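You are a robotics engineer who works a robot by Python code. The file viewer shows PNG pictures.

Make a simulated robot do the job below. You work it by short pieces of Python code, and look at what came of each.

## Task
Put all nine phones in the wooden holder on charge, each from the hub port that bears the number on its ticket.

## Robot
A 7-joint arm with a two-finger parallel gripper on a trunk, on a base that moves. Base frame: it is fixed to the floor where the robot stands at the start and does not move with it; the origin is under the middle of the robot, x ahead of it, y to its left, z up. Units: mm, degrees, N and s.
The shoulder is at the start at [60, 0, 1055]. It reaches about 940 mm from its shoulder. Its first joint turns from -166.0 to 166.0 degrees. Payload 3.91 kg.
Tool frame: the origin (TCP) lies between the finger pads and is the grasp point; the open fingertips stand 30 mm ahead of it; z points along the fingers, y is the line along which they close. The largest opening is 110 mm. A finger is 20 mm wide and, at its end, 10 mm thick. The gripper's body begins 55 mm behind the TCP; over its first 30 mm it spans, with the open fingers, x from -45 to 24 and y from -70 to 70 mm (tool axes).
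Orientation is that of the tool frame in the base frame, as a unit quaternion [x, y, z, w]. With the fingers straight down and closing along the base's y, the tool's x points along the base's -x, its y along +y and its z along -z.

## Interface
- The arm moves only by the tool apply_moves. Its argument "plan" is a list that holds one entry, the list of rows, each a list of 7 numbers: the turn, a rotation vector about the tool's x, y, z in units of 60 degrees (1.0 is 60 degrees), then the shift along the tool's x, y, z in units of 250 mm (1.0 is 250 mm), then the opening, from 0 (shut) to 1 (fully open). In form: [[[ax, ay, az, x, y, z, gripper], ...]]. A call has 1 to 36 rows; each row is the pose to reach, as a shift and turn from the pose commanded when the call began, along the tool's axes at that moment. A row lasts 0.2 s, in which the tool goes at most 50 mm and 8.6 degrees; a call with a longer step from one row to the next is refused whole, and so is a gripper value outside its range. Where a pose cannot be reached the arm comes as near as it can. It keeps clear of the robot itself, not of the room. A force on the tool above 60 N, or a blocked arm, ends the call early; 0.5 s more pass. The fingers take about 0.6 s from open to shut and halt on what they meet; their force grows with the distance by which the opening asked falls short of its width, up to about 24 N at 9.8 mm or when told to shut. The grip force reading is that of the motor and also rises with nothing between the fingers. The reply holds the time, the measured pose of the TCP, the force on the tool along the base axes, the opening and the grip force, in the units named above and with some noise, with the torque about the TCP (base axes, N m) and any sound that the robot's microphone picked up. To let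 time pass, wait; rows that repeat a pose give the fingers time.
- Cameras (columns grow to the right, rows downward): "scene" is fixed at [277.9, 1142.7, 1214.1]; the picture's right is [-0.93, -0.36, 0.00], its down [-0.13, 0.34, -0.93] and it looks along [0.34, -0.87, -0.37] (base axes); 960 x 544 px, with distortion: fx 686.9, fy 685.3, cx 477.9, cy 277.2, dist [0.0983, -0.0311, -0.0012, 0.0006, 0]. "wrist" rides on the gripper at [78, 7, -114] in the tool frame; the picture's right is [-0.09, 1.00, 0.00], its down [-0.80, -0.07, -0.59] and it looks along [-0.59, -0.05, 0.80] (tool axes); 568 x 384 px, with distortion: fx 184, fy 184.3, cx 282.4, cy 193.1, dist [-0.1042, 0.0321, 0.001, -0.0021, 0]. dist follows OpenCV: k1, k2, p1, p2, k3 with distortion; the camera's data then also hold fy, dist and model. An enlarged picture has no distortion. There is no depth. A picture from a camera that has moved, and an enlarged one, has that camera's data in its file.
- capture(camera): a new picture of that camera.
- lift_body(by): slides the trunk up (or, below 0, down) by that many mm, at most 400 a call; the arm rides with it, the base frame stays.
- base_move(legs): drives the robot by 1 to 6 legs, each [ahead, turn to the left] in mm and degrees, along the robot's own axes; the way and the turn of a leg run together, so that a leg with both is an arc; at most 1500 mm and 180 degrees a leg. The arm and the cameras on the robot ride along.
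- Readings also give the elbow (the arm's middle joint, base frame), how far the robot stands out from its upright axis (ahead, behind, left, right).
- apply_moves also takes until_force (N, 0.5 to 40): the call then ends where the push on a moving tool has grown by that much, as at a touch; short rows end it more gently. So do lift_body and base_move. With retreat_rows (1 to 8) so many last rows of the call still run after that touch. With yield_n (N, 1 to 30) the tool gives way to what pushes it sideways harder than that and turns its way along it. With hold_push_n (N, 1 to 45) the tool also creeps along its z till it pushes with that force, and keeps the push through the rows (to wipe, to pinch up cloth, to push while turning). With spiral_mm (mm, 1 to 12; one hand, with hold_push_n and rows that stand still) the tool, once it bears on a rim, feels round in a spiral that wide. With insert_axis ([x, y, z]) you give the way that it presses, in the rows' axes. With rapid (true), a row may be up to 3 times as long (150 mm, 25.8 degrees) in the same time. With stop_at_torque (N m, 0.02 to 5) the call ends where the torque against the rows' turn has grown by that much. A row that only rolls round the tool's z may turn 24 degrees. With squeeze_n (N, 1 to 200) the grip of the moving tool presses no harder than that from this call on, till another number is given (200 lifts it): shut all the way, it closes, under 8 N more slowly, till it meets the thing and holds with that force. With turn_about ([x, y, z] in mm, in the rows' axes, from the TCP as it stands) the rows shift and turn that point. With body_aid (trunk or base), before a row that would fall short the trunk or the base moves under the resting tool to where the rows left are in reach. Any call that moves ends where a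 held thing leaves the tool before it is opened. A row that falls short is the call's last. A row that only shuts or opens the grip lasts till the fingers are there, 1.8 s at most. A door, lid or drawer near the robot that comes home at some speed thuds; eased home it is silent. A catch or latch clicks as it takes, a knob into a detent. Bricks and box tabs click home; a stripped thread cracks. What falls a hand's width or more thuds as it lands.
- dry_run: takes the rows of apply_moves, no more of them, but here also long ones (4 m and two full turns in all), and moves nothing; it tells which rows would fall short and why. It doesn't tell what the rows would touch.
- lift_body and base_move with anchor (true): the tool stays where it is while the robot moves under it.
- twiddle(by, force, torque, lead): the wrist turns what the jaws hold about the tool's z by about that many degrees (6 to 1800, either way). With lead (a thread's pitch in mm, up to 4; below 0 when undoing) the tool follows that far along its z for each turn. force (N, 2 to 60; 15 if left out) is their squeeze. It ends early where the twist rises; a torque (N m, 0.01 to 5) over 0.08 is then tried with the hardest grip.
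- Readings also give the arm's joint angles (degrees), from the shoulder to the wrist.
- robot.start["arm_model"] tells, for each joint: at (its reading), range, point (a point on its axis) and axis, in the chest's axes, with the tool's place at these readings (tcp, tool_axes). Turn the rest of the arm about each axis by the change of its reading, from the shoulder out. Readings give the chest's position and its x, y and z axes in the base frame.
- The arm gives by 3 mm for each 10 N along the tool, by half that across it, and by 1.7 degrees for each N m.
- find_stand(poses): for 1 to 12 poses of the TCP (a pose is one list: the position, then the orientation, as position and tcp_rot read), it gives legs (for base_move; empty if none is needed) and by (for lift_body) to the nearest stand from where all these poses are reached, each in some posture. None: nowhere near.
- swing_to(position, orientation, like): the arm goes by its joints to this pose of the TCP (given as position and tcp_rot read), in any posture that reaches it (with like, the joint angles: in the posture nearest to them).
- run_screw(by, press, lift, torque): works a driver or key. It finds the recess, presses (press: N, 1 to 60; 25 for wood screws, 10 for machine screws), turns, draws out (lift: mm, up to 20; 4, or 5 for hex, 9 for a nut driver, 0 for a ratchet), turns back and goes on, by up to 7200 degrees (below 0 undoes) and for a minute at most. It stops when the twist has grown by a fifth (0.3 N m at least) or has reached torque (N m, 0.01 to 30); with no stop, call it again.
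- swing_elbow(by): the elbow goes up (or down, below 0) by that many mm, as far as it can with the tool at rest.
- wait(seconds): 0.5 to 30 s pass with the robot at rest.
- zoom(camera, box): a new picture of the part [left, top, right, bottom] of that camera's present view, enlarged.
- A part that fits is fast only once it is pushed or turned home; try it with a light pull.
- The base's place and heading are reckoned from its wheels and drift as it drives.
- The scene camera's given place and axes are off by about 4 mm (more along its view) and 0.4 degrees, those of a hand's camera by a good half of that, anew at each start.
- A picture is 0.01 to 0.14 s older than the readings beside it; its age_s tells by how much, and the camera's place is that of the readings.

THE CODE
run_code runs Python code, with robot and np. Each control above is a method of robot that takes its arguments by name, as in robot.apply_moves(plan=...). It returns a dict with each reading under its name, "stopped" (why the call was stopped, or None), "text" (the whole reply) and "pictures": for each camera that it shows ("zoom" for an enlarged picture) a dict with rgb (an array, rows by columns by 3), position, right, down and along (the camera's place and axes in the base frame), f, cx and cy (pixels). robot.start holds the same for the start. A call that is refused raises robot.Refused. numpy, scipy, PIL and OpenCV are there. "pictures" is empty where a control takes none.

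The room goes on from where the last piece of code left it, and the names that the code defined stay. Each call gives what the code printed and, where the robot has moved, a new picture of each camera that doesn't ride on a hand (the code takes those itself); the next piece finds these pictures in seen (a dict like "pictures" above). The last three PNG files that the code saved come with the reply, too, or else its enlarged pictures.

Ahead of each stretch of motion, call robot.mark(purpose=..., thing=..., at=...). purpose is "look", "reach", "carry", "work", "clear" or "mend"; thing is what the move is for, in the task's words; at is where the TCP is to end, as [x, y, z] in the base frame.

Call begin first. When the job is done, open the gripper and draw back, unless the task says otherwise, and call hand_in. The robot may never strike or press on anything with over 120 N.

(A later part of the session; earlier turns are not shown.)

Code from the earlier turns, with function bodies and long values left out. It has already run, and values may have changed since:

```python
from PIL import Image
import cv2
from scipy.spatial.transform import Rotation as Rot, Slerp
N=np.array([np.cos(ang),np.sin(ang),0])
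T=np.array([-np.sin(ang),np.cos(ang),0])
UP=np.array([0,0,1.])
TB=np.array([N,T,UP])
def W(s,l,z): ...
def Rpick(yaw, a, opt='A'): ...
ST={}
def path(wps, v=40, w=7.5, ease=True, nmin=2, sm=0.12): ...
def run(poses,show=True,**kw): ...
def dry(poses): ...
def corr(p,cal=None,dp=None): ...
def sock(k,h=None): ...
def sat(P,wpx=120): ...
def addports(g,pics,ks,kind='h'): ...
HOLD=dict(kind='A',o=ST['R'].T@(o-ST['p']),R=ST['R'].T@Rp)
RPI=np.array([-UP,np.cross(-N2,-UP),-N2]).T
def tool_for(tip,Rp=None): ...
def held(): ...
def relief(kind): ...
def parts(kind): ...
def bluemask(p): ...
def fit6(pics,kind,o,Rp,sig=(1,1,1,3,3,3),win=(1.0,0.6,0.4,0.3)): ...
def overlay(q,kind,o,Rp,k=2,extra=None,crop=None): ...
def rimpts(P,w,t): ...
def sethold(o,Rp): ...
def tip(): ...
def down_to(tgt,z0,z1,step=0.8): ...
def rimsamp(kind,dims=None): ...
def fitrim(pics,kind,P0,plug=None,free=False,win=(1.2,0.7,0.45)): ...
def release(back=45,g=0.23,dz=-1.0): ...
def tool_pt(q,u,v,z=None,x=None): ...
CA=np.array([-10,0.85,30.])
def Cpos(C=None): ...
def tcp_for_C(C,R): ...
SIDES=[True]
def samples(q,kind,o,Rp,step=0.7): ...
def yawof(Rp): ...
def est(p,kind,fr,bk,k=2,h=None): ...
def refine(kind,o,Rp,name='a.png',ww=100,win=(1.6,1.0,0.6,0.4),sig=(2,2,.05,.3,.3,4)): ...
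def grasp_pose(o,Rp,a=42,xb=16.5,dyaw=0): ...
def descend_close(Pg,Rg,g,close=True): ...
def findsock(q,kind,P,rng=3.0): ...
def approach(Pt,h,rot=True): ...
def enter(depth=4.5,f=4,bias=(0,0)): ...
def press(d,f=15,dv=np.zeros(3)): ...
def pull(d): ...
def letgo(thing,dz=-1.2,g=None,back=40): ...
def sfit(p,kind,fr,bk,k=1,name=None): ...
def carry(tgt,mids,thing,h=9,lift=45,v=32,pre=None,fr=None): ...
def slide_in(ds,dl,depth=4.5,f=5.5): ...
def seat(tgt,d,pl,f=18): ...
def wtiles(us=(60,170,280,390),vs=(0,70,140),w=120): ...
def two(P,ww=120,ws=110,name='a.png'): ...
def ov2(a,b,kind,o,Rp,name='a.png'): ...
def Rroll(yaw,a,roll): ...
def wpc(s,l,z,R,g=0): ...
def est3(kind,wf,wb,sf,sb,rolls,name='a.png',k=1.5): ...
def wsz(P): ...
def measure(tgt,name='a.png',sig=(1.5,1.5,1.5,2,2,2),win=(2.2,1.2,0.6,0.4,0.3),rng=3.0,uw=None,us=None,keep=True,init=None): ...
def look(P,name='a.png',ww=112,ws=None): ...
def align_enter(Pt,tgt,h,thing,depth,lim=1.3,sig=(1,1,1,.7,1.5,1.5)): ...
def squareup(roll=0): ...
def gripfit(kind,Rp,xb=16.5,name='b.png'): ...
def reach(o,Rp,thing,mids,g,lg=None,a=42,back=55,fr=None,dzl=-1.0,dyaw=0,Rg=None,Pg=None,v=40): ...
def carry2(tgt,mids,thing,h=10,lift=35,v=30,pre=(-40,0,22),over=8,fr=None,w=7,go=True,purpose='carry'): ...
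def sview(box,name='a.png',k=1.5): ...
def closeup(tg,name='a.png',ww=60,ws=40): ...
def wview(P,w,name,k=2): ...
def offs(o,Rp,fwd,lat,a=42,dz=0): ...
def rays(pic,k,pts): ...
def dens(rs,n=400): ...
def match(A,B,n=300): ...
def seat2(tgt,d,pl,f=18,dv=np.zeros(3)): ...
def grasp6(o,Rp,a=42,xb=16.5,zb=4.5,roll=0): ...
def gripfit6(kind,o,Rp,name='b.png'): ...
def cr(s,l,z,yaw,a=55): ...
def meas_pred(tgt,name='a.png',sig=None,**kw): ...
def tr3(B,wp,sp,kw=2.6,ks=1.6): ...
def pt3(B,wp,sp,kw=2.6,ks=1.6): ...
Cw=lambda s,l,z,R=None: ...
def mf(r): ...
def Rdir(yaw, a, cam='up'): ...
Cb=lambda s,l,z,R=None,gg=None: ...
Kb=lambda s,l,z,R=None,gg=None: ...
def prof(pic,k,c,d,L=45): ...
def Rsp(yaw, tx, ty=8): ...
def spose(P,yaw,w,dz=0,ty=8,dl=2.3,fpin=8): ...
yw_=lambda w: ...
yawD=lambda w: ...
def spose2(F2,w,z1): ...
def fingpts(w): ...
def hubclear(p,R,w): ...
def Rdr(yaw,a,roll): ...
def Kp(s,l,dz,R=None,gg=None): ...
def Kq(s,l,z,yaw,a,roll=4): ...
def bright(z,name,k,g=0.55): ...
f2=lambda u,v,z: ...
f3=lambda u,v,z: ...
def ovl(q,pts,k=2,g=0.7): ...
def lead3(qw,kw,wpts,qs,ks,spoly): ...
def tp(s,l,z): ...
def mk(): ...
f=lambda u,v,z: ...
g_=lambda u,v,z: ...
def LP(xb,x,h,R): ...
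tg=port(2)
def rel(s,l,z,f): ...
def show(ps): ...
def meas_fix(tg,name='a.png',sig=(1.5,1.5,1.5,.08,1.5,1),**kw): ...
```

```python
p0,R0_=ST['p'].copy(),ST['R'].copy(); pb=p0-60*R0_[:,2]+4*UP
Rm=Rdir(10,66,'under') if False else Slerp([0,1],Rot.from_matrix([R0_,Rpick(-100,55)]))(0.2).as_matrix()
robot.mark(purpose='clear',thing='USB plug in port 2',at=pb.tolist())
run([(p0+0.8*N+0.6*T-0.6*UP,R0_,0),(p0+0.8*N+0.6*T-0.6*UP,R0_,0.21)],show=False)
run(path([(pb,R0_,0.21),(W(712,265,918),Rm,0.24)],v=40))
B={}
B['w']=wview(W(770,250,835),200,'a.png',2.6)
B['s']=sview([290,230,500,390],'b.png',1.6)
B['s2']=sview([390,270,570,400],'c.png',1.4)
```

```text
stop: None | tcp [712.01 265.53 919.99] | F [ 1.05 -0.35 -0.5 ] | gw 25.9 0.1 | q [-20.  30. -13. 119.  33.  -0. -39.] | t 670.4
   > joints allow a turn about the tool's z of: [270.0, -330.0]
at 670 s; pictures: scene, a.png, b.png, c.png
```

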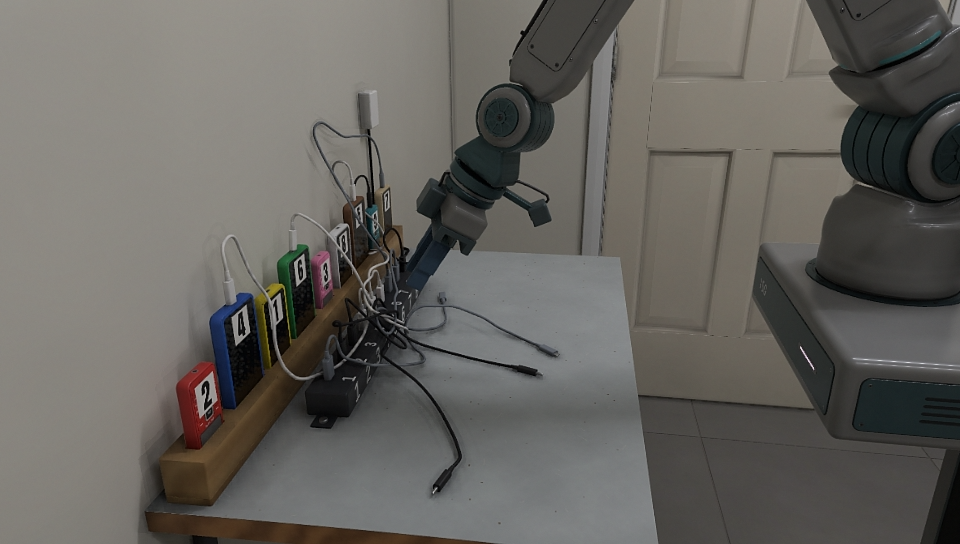

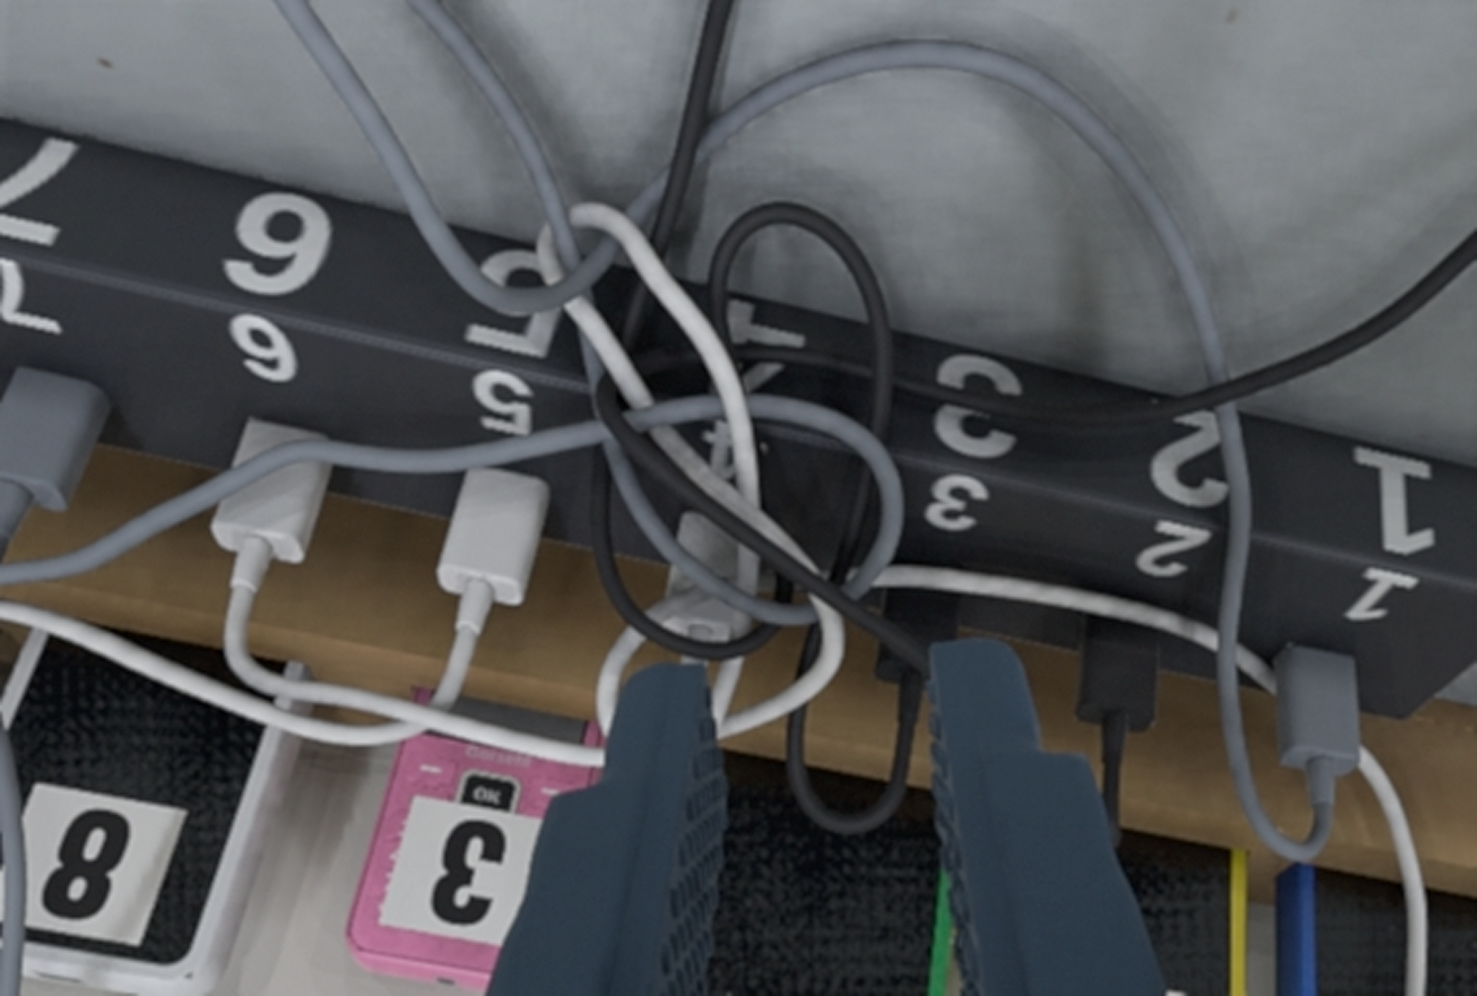

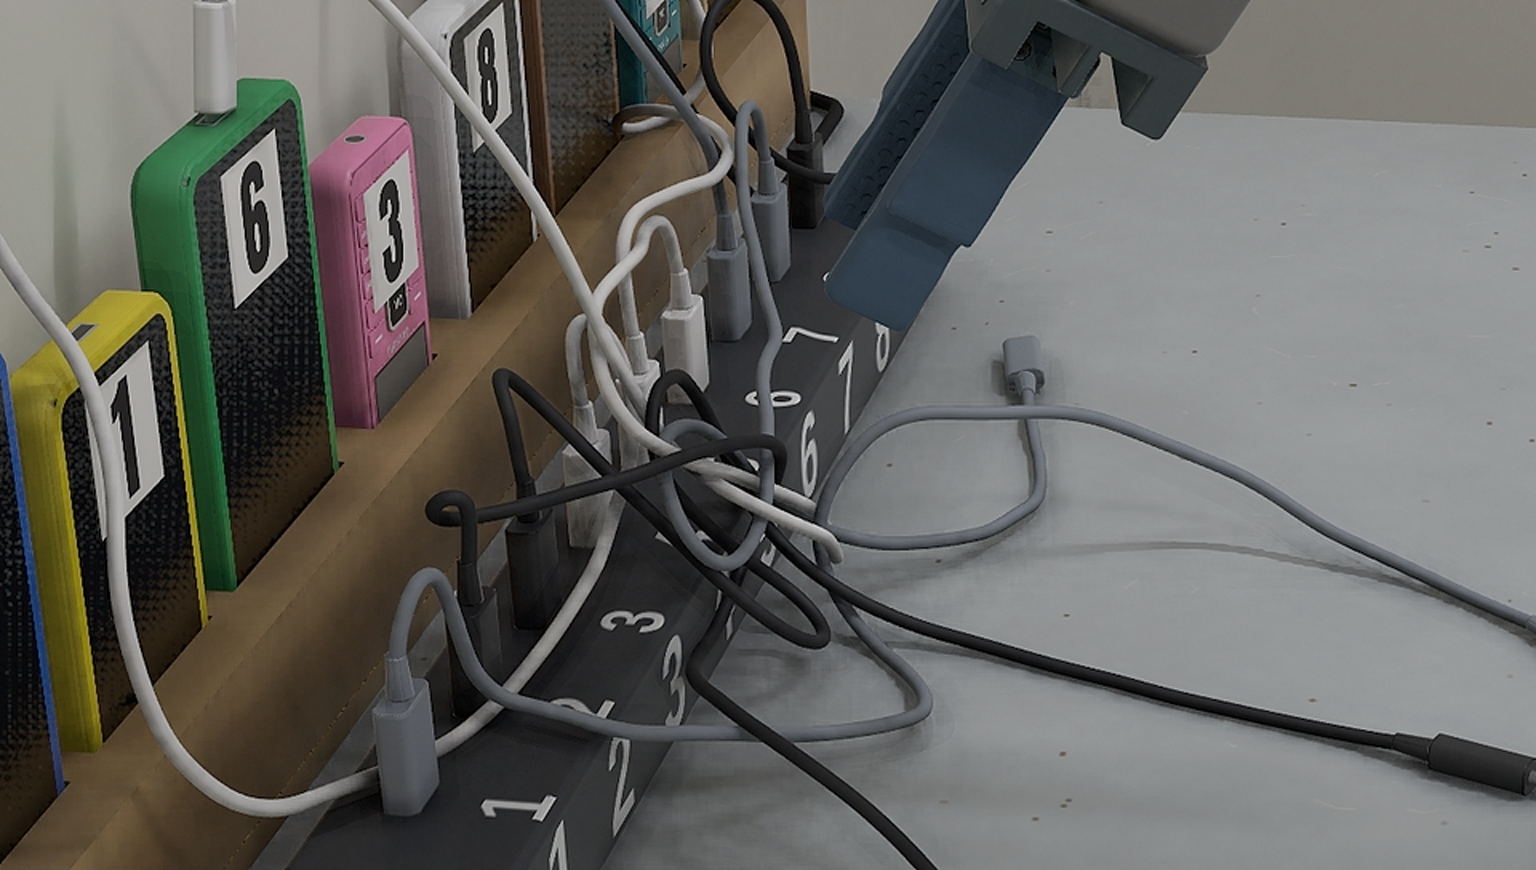

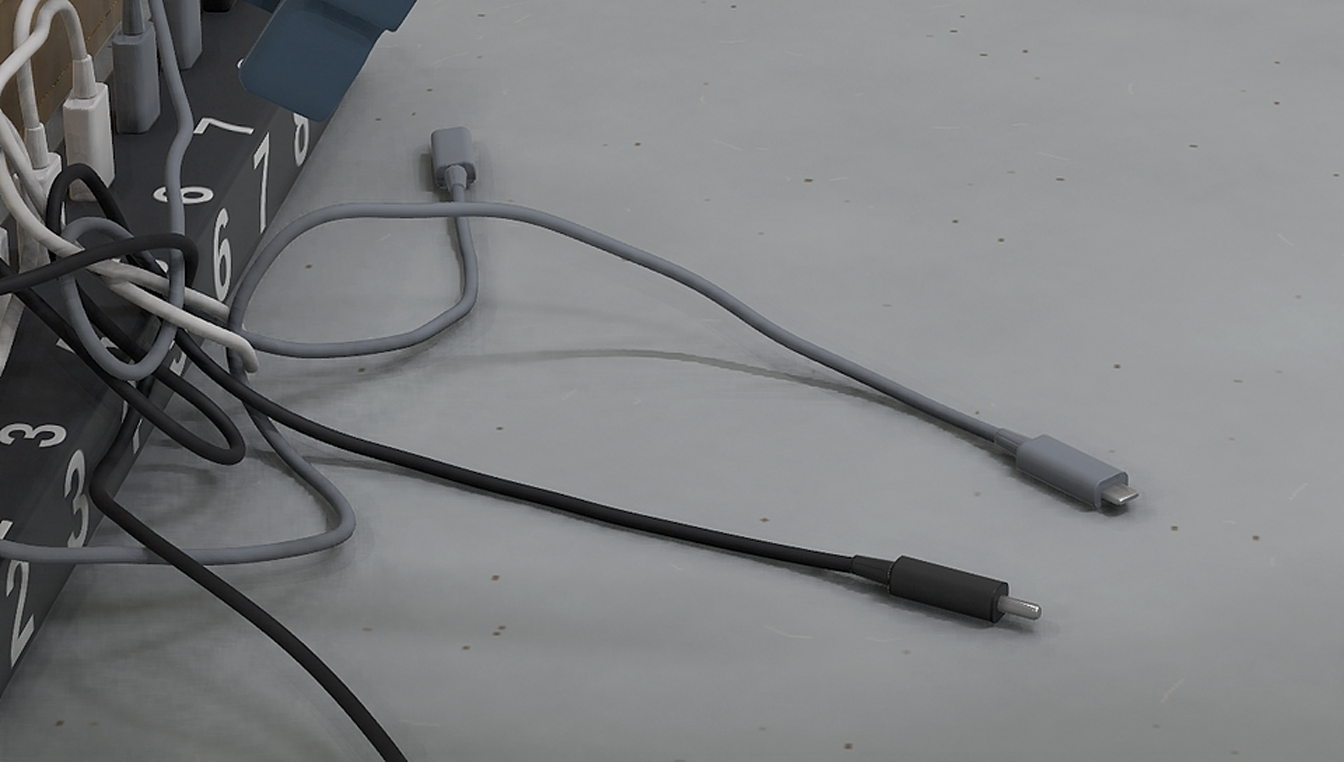

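```python
t6=sock(6); print(TB@t6)
zs=sat(t6+15*UP-20*N,150); q=corr(zs)
rim=[(t6+X,(0,255,0)) for X,_ in rimsamp('W')][::2]
Image.fromarray(ovl(q,rim,1.5,0.8)).save('a.png')
w=robot.capture(camera='wrist')['pictures']['wrist']; Image.fromarray(cv2.resize(w['rgb'],None,fx=2,fy=2,interpolation=cv2.INTER_CUBIC)).save('b.png')
```

```text
[871.65 281.89 931.06]
at 670 s; pictures: a.png, b.png
```

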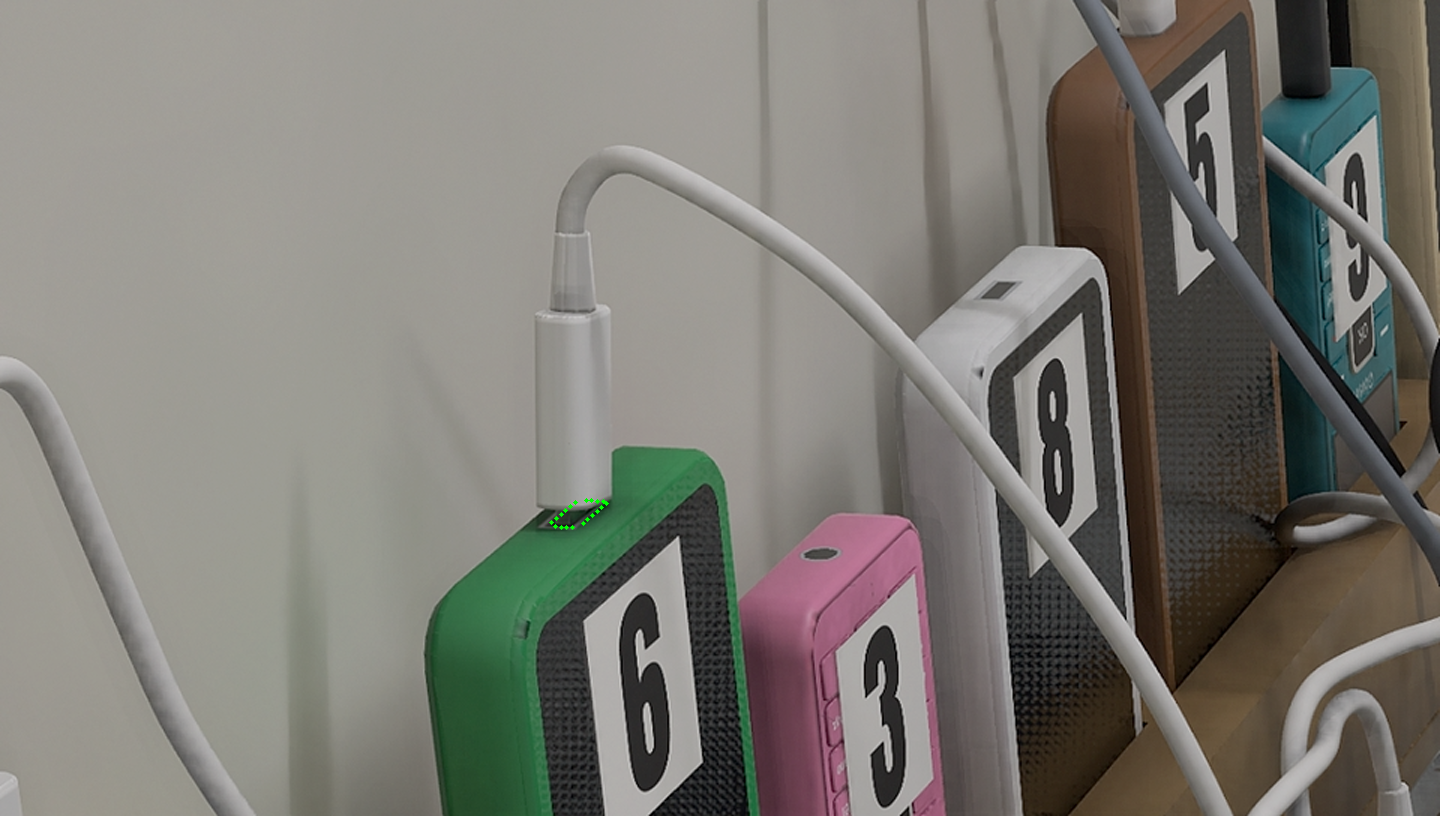

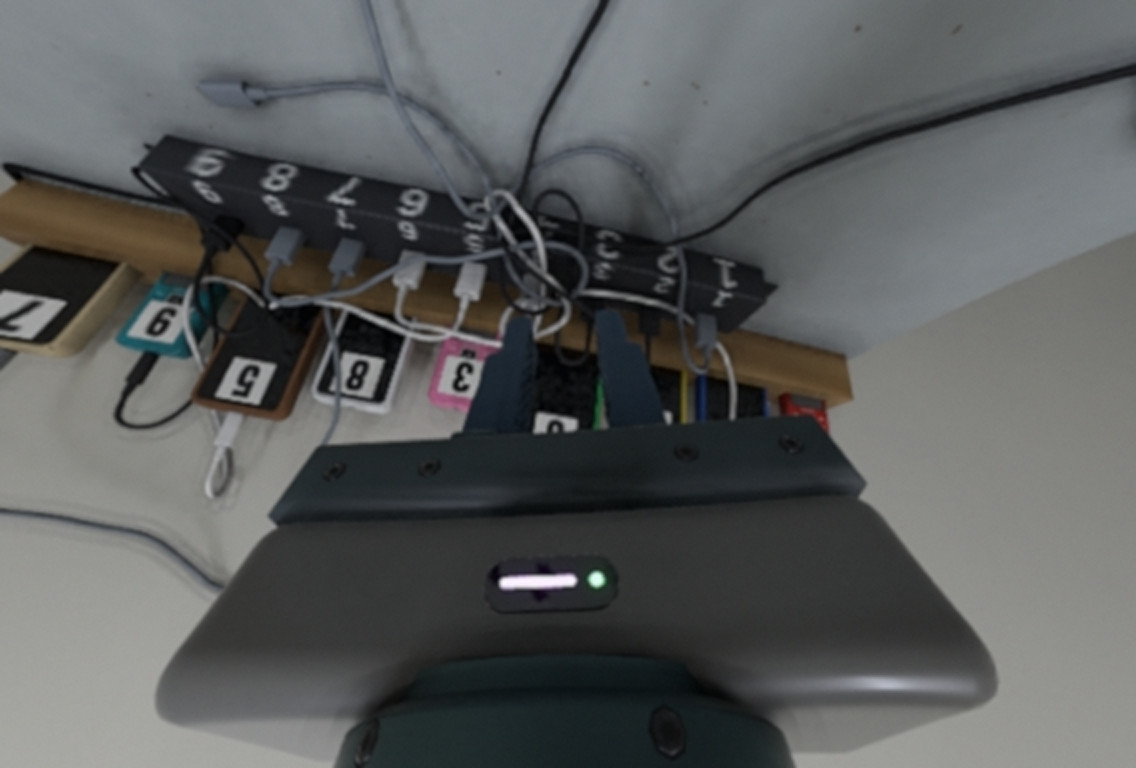

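```python
HOLD['kind']='W'; a0=np.radians(42); dv=np.array([np.sin(a0),0,np.cos(a0)]); yv=np.array([0,-1.,0]); HOLD['R']=np.array([dv,yv,np.cross(dv,yv)]).T; HOLD['o']=CA+17*dv+3.8*HOLD['R'][:,2]
Pg,Rg=tool_for(t6+(2.5-6.3)*UP+0.3*N); print(TB@Pg)
Ppre=Pg-58*Rg[:,2]
ps=path([(W(750,274,985),Slerp([0,1],Rot.from_matrix([ST['R'],Rg]))(0.7).as_matrix(),0.26),(Ppre,Rg,0.26)],v=35)
d=dry(ps)
robot.mark(purpose='mend',thing='half-drawn white plug in phone 6',at=Pg.tolist())
r=run(ps)
a,b=two(t6+22*UP-10*N,150,150,'a.png')
```

```text
[848.24 281.17 966.16]
every row is in reach
stop: None | tcp [ 809.87  280.99 1010.48] | F [0.45 0.61 0.1 ] | gw 28.6 0.0 | q [-27.  32. -24. 102.  40.   8. -26.] | t 672.1
   > joints allow a turn about the tool's z of: [230.0, -250.0]
at 672 s; pictures: scene, a.png
```

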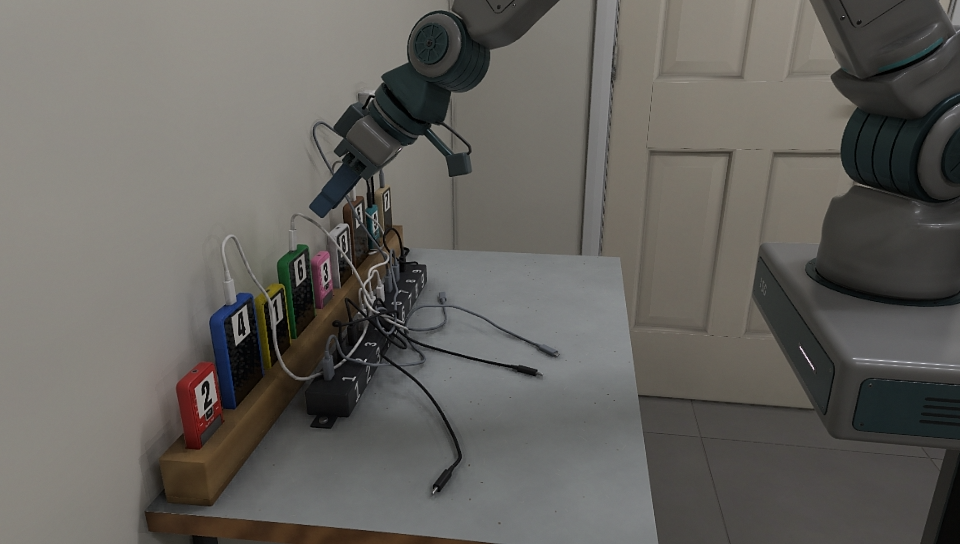

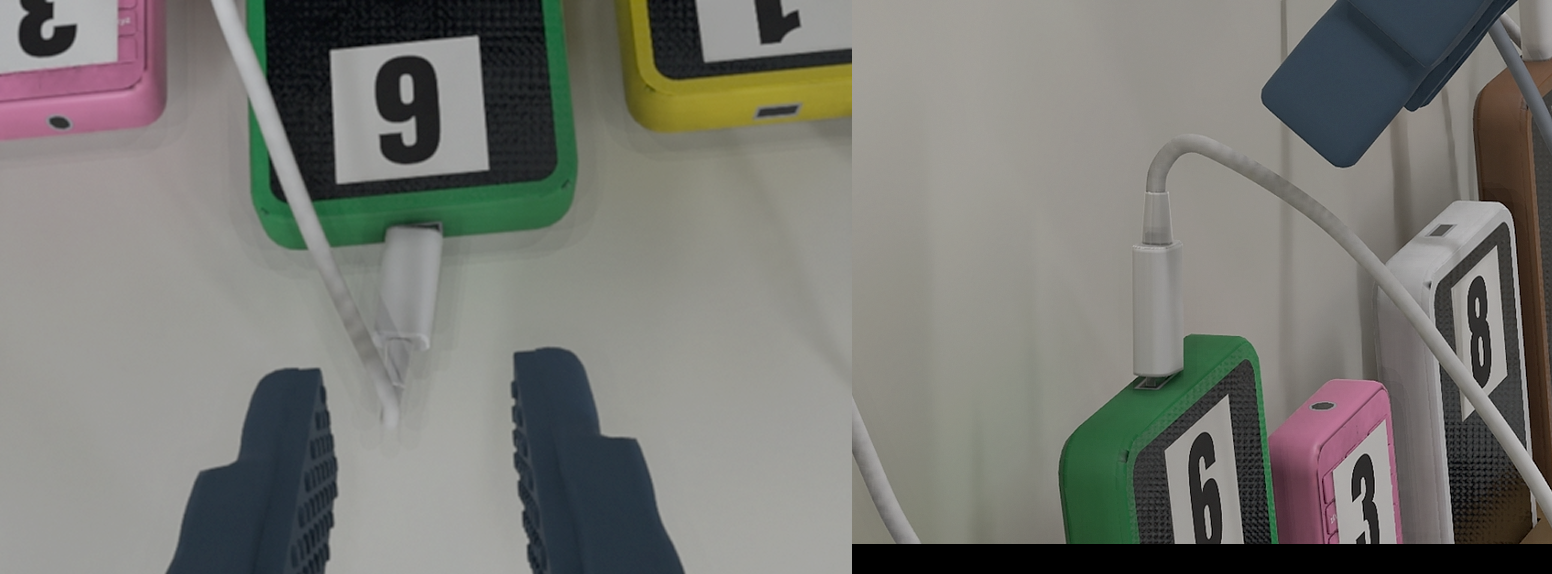

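```python
a,b=two(t6+18*UP,95,100,'b.png'); qa,qb=corr(a),corr(b)
Ri=Rot.from_rotvec(np.radians(9)*N).as_matrix()@RPI; 
if (Ri[:,0]@T)<0: Ri=Rot.from_rotvec(np.radians(-9)*N).as_matrix()@RPI
oi=t6+2.8*UP-0.8*T; SIDES[0]=True
o6,R6,x6,n=fit6([qa,qb],'W',oi,Ri,(1.5,1.5,1.5,3,3,3),(2,1.2,.7,.4)); print(x6,n,TB@o6,TB@R6)
ex=np.array([t6+X for X,_ in rimsamp('W')])[::2]
Image.fromarray(np.hstack([overlay(q,'W',o6,R6,2,ex,(700,760,12)) for q in (qa,qb)])).save('a.png')
```

```text
[ 1.1   0.8  -0.92 -1.45  1.58 -1.65] [101, 106] [872.57 280.46 932.65] [[ 0.03  0.02 -1.  ]
 [ 0.18 -0.98 -0.01]
 [-0.98 -0.18 -0.03]]
at 672 s; pictures: b.png, a.png
```

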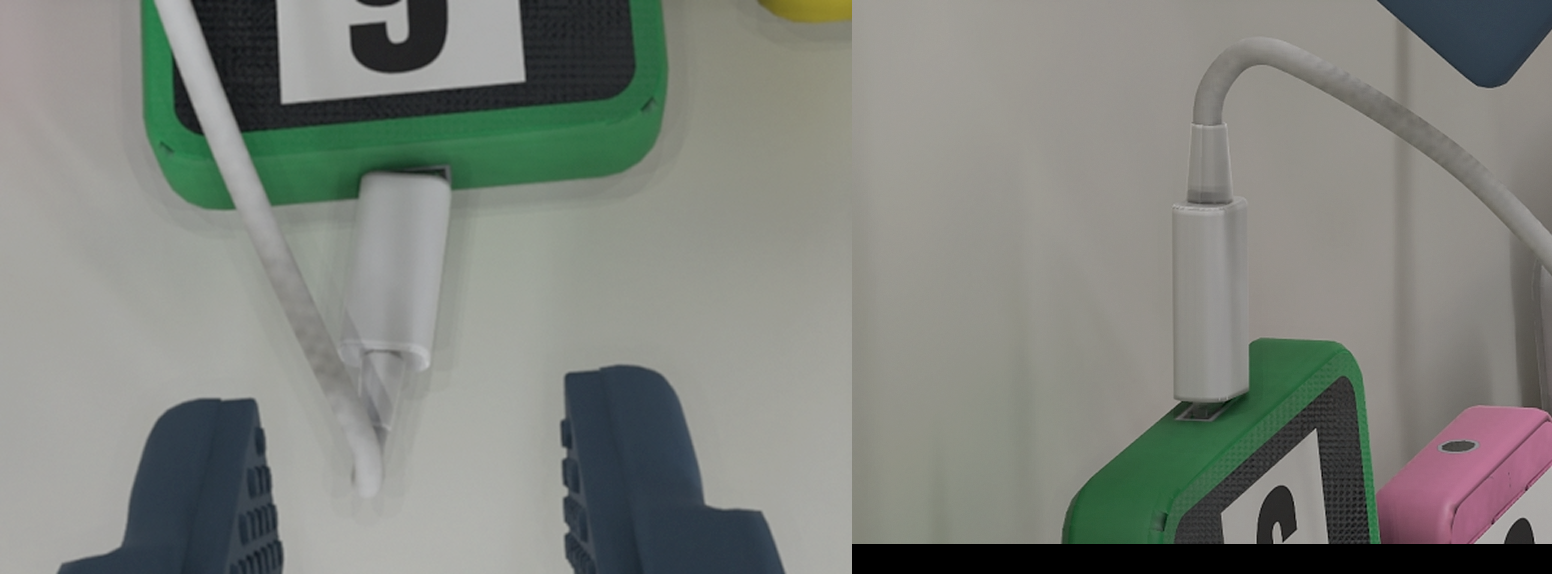

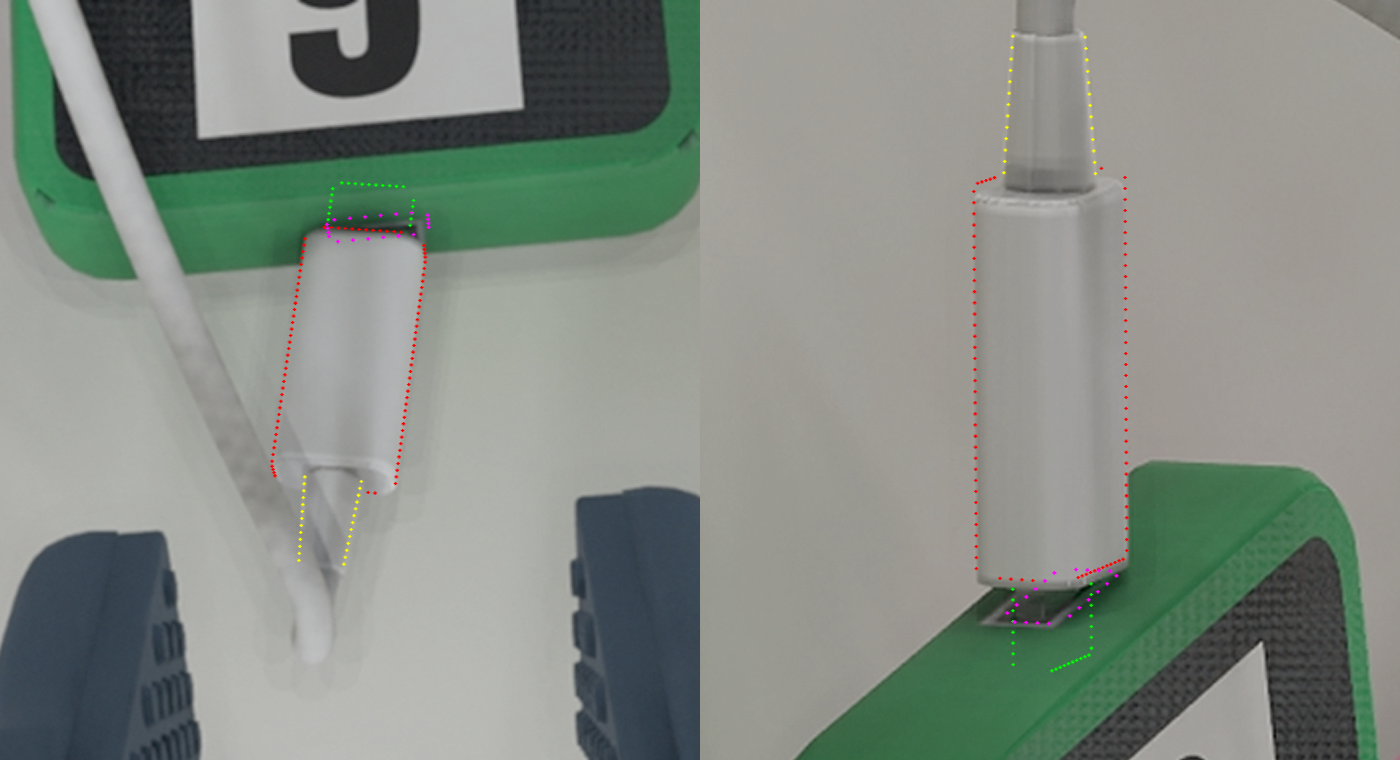

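```python
print(lead3(qa,1.5,[(355,440),(300,310),(250,190),(180,30)],corr(sat(t6+15*UP-20*N,150)),1.0,[(0,0),(1,1)])[:0])
t6n=W(872.4,281.5,931.0)
Pg,Rg=tool_for(t6n+(1.5-6.3)*UP)
ps=path([(Pg-42*Rg[:,2]-4*T,Rg,0.37),(Pg-15*Rg[:,2]-3.5*T,Rg,0.37),(Pg-3*Rg[:,2]-1*T,Rg,0.33),(Pg,Rg,0.24)],v=12,w=4)
r=run(ps,until_force=2.5)
a,b=two(t6+16*UP,100,100,'b.png'); qa,qb=corr(a),corr(b)
print(TB@(ST['p']-Pg))
Image.fromarray(np.hstack([overlay(q,'W',*held(),2,ex,(700,760,12)) for q in (qa,qb)])).save('a.png')
```

```text
[]
stop: None | tcp [848.22 280.1  961.33] | F [-0.34 -0.13  0.  ] | gw 26.4 0.0 | q [-20.  40. -17.  95.  40.   5. -28.] | t 674.9
   > joints allow a turn about the tool's z of: [230.0, -250.0]
[-0.47 -0.68 -3.78]
at 675 s; pictures: scene, b.png, a.png
```

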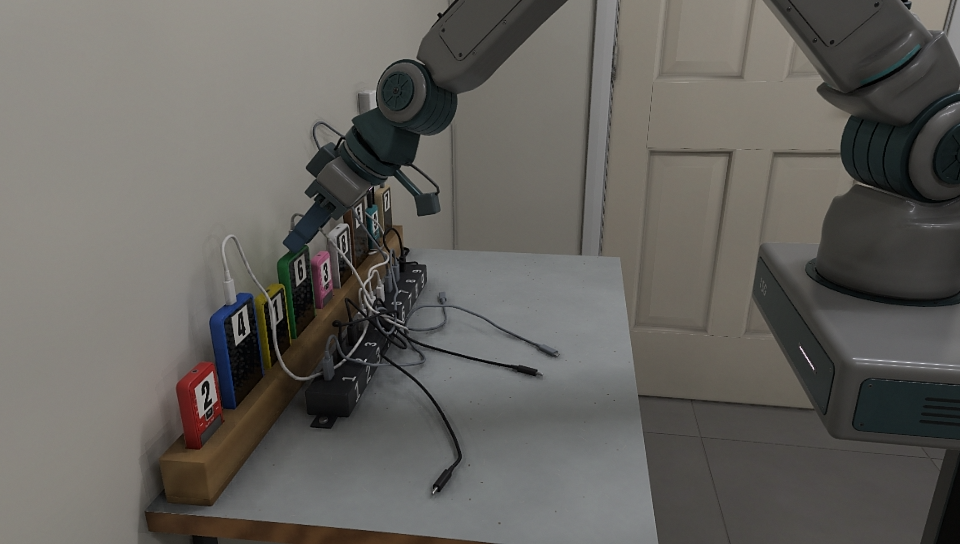

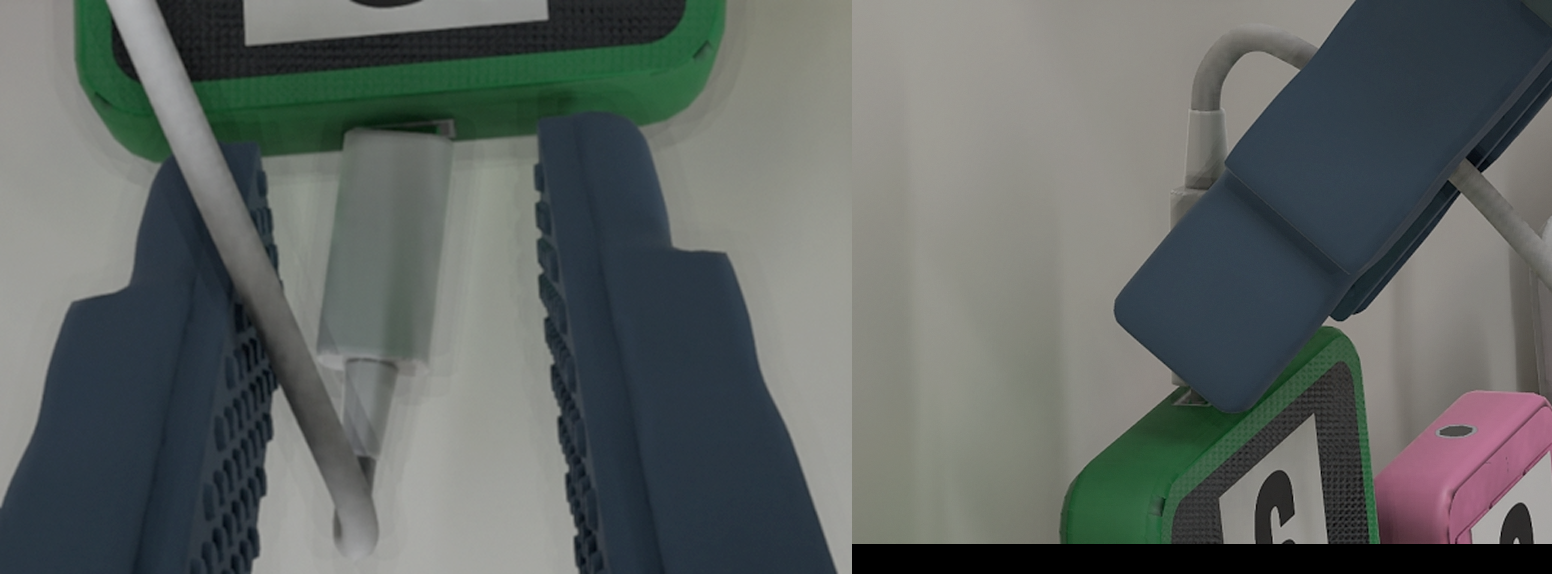

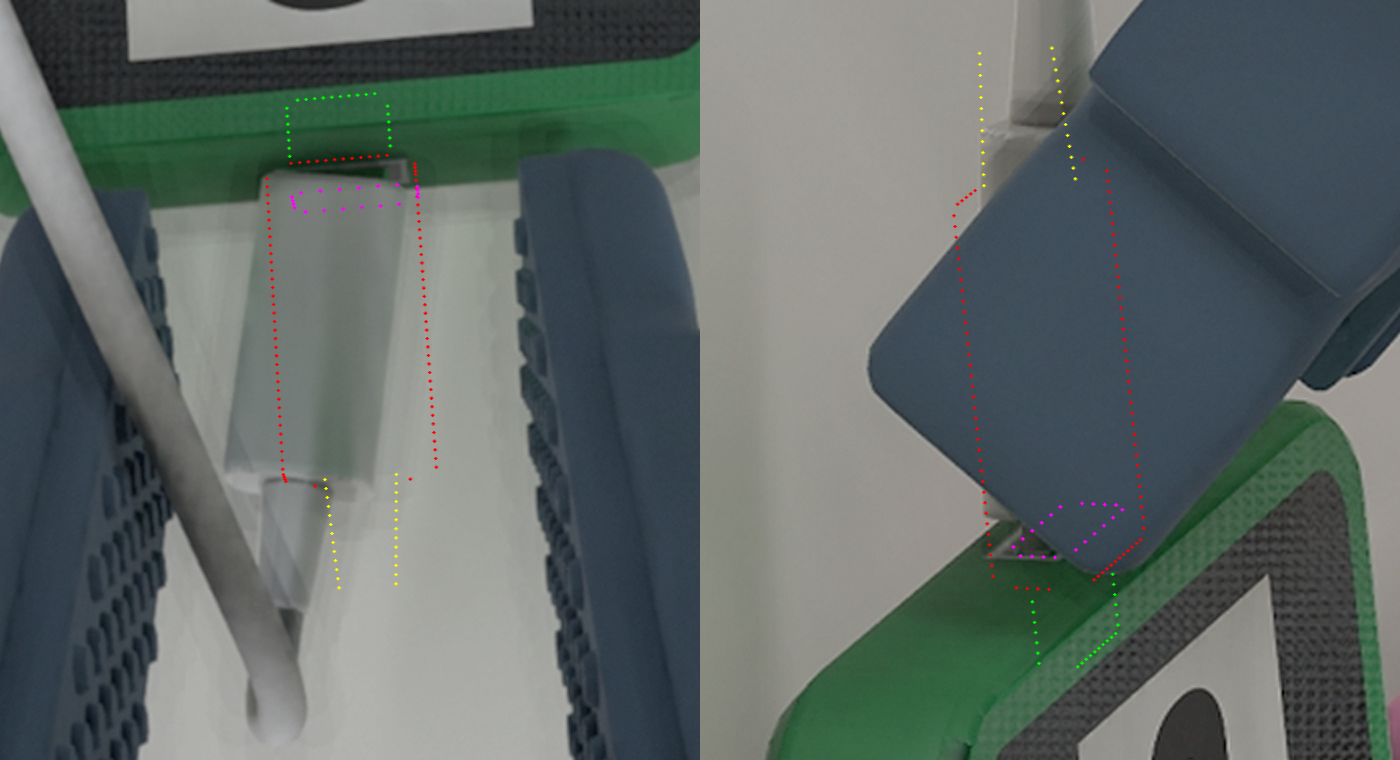

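```python
p0,R0_=ST['p'].copy(),ST['R'].copy()
r=run([(p0+1.0*UP+0.2*T,R0_,0.15),(p0+1.2*UP+0.2*T,R0_,0),(p0+1.2*UP+0.2*T,R0_,0),(p0+1.2*UP+0.2*T,R0_,0)])
closeup(t6n+3*UP,'a.png',ww=75,ws=50)
robot.mark(purpose='work',thing='white plug in phone 6',at=(ST['p']-1.5*UP).tolist())
r=press(6,14)
closeup(t6n+3*UP,'b.png',ww=75,ws=50)
```

```text
stop: None | tcp [849.57 281.28 965.13] | F [-0.11 -0.49 -0.2 ] | gw 10.7 24.1 | q [-21.  40. -18.  95.  40.   6. -27.] | t 676.8
   > mean force: [-0.12, -0.22, 0.5]
   > joints allow a turn about the tool's z of: [230.0, -250.0]
px/mm dN [1.5 7.8] dT [20.5 -1.7] dU [ 1.3 19.3]
px/mm dN [-30.6  -1.3] dT [-12.4  10.6] dU [ -3.4 -30.3]
stop: None | tcp [847.81 280.64 963.45] | F [-0.29 -0.34  6.5 ] | gw 10.7 23.6 | q [-20.  40. -16.  95.  40.   4. -28.] | t 678.3
   > joints allow a turn about the tool's z of: [230.0, -250.0]
moved [-1.76 -0.63 -1.68]
px/mm dN [1.4 7.4] dT [20.4 -1.7] dU [ 1.3 19.4]
px/mm dN [-30.6  -1.3] dT [-12.4  10.6] dU [ -3.4 -30.3]
at 678 s; pictures: scene, a.png, b.png
```

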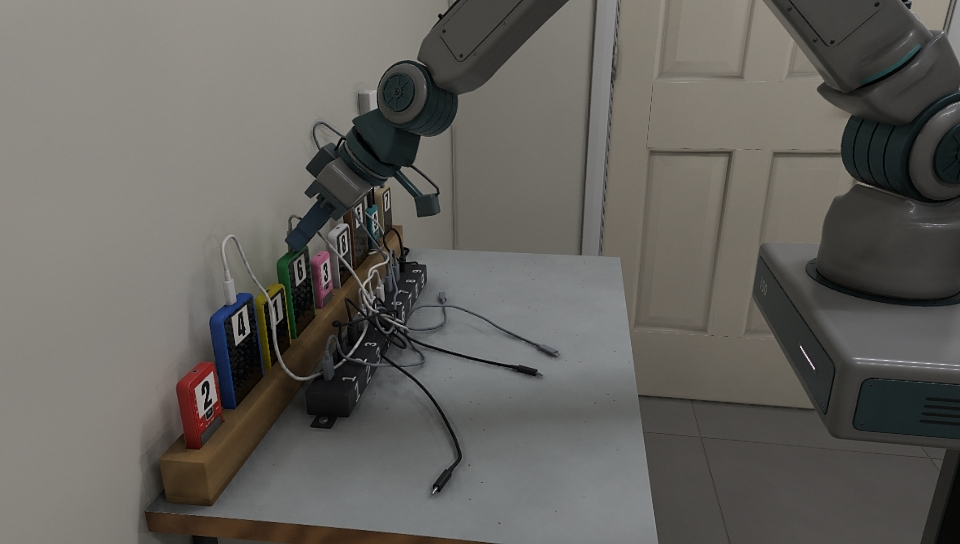

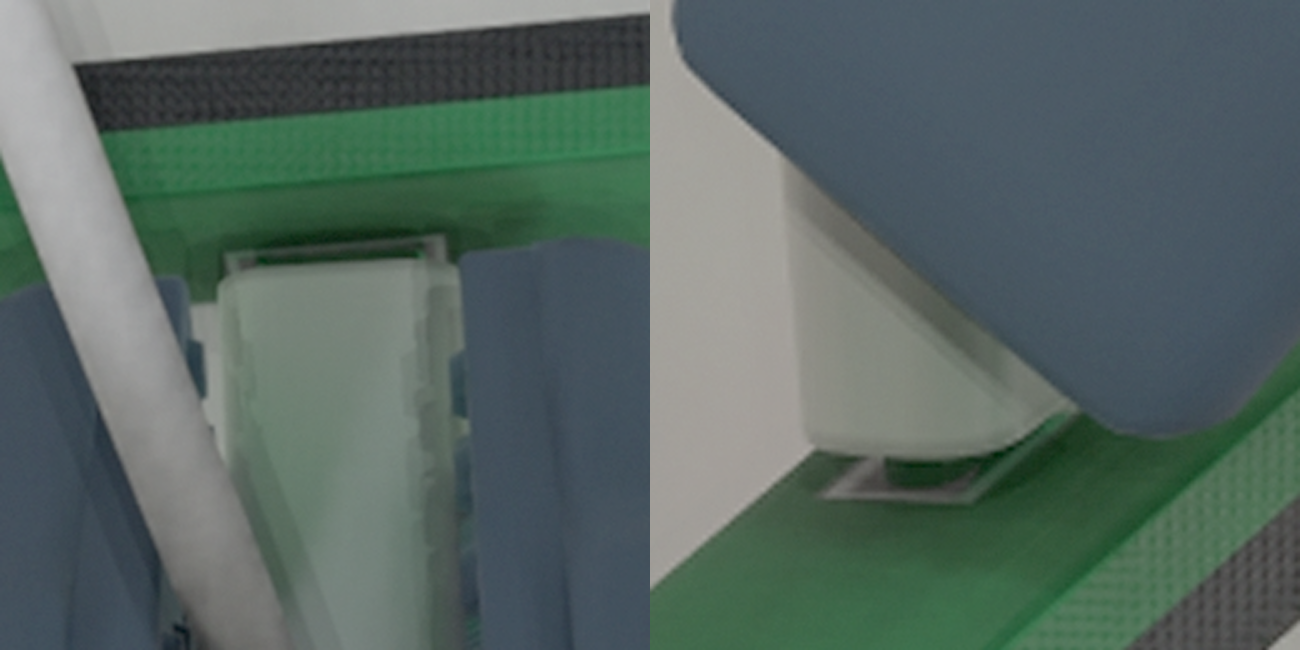

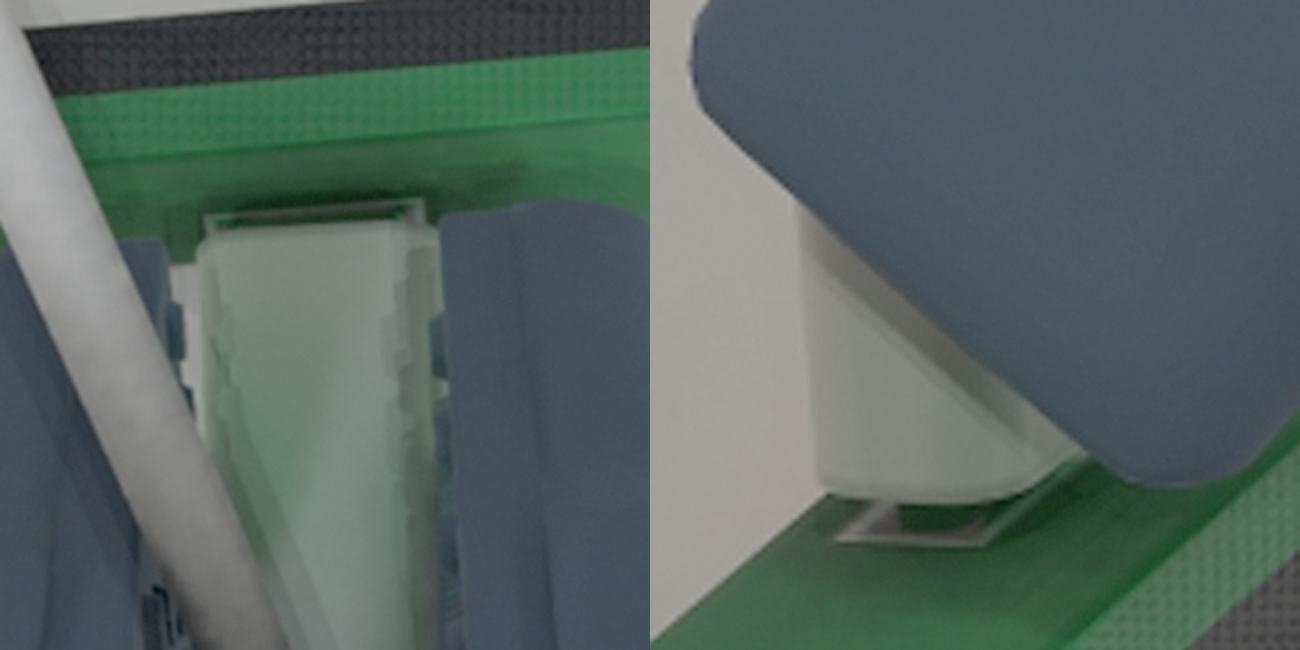

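```python
import inspect
print(TB@ST['p'],TB@tip(), ST['r']['force'] if 'force' in ST['r'] else ST['r'].keys())
closeup(W(872.4,281.5,931),'a.png')
```

```text
[847.81 280.64 963.45] [872.01 281.37 924.85] dict_keys(['stopped', 'text', 'time_s', 'position', 'tcp_rot', 'contact_force', 'wrist_torque', 'grip_width', 'gripper_force', 'joint angles', 'elbow', "joints allow a turn about the tool's z of", 'trunk travel left (down, up)', 'robot x, y, heading', 'stands out', 'chest position', 'chest axes', 'pictures'])
px/mm dN [1.8 9.6] dT [25.4 -2.2] dU [ 1.6 24. ]
px/mm dN [-30.6  -1.3] dT [-12.3  10.7] dU [ -3.4 -30.2]
at 678 s; pictures: a.png
```

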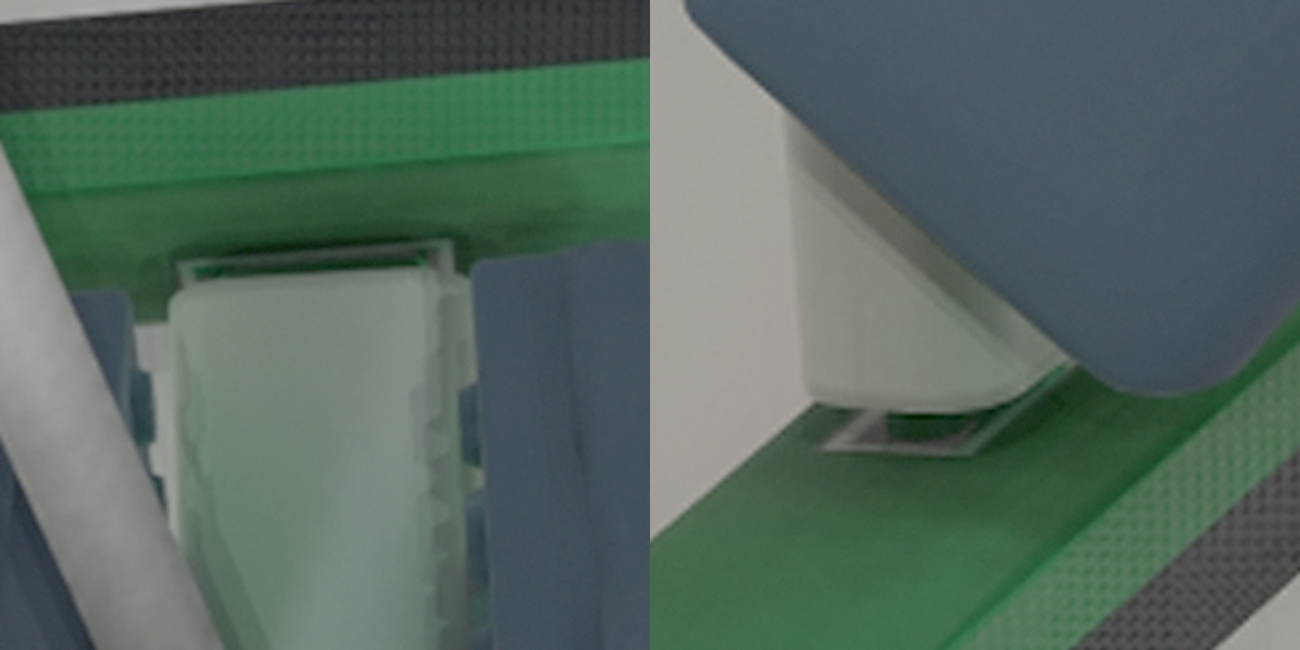

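```python
robot.mark(purpose='mend',thing="phone 6's plug",at=(ST['p']-1.5*UP).tolist())
print(TB@np.array(ST['r']['contact_force']))
r=press(7,13)
closeup(W(872.4,281.5,931),'a.png')
```

```text
[-0.29 -0.34  6.5 ]
stop: None | tcp [846.78 281.37 960.25] | F [-1.45 -0.48 15.2 ] | gw 10.7 23.8 | q [-19.  40. -15.  96.  40.   3. -28.] | t 679.9
   > joints allow a turn about the tool's z of: [230.0, -250.0]
moved [-1.03  0.73 -3.2 ]
px/mm dN [1.9 8.9] dT [25.5 -2.2] dU [ 1.6 24.3]
px/mm dN [-30.6  -1.3] dT [-12.3  10.7] dU [ -3.4 -30.2]
at 680 s; pictures: scene, a.png
```

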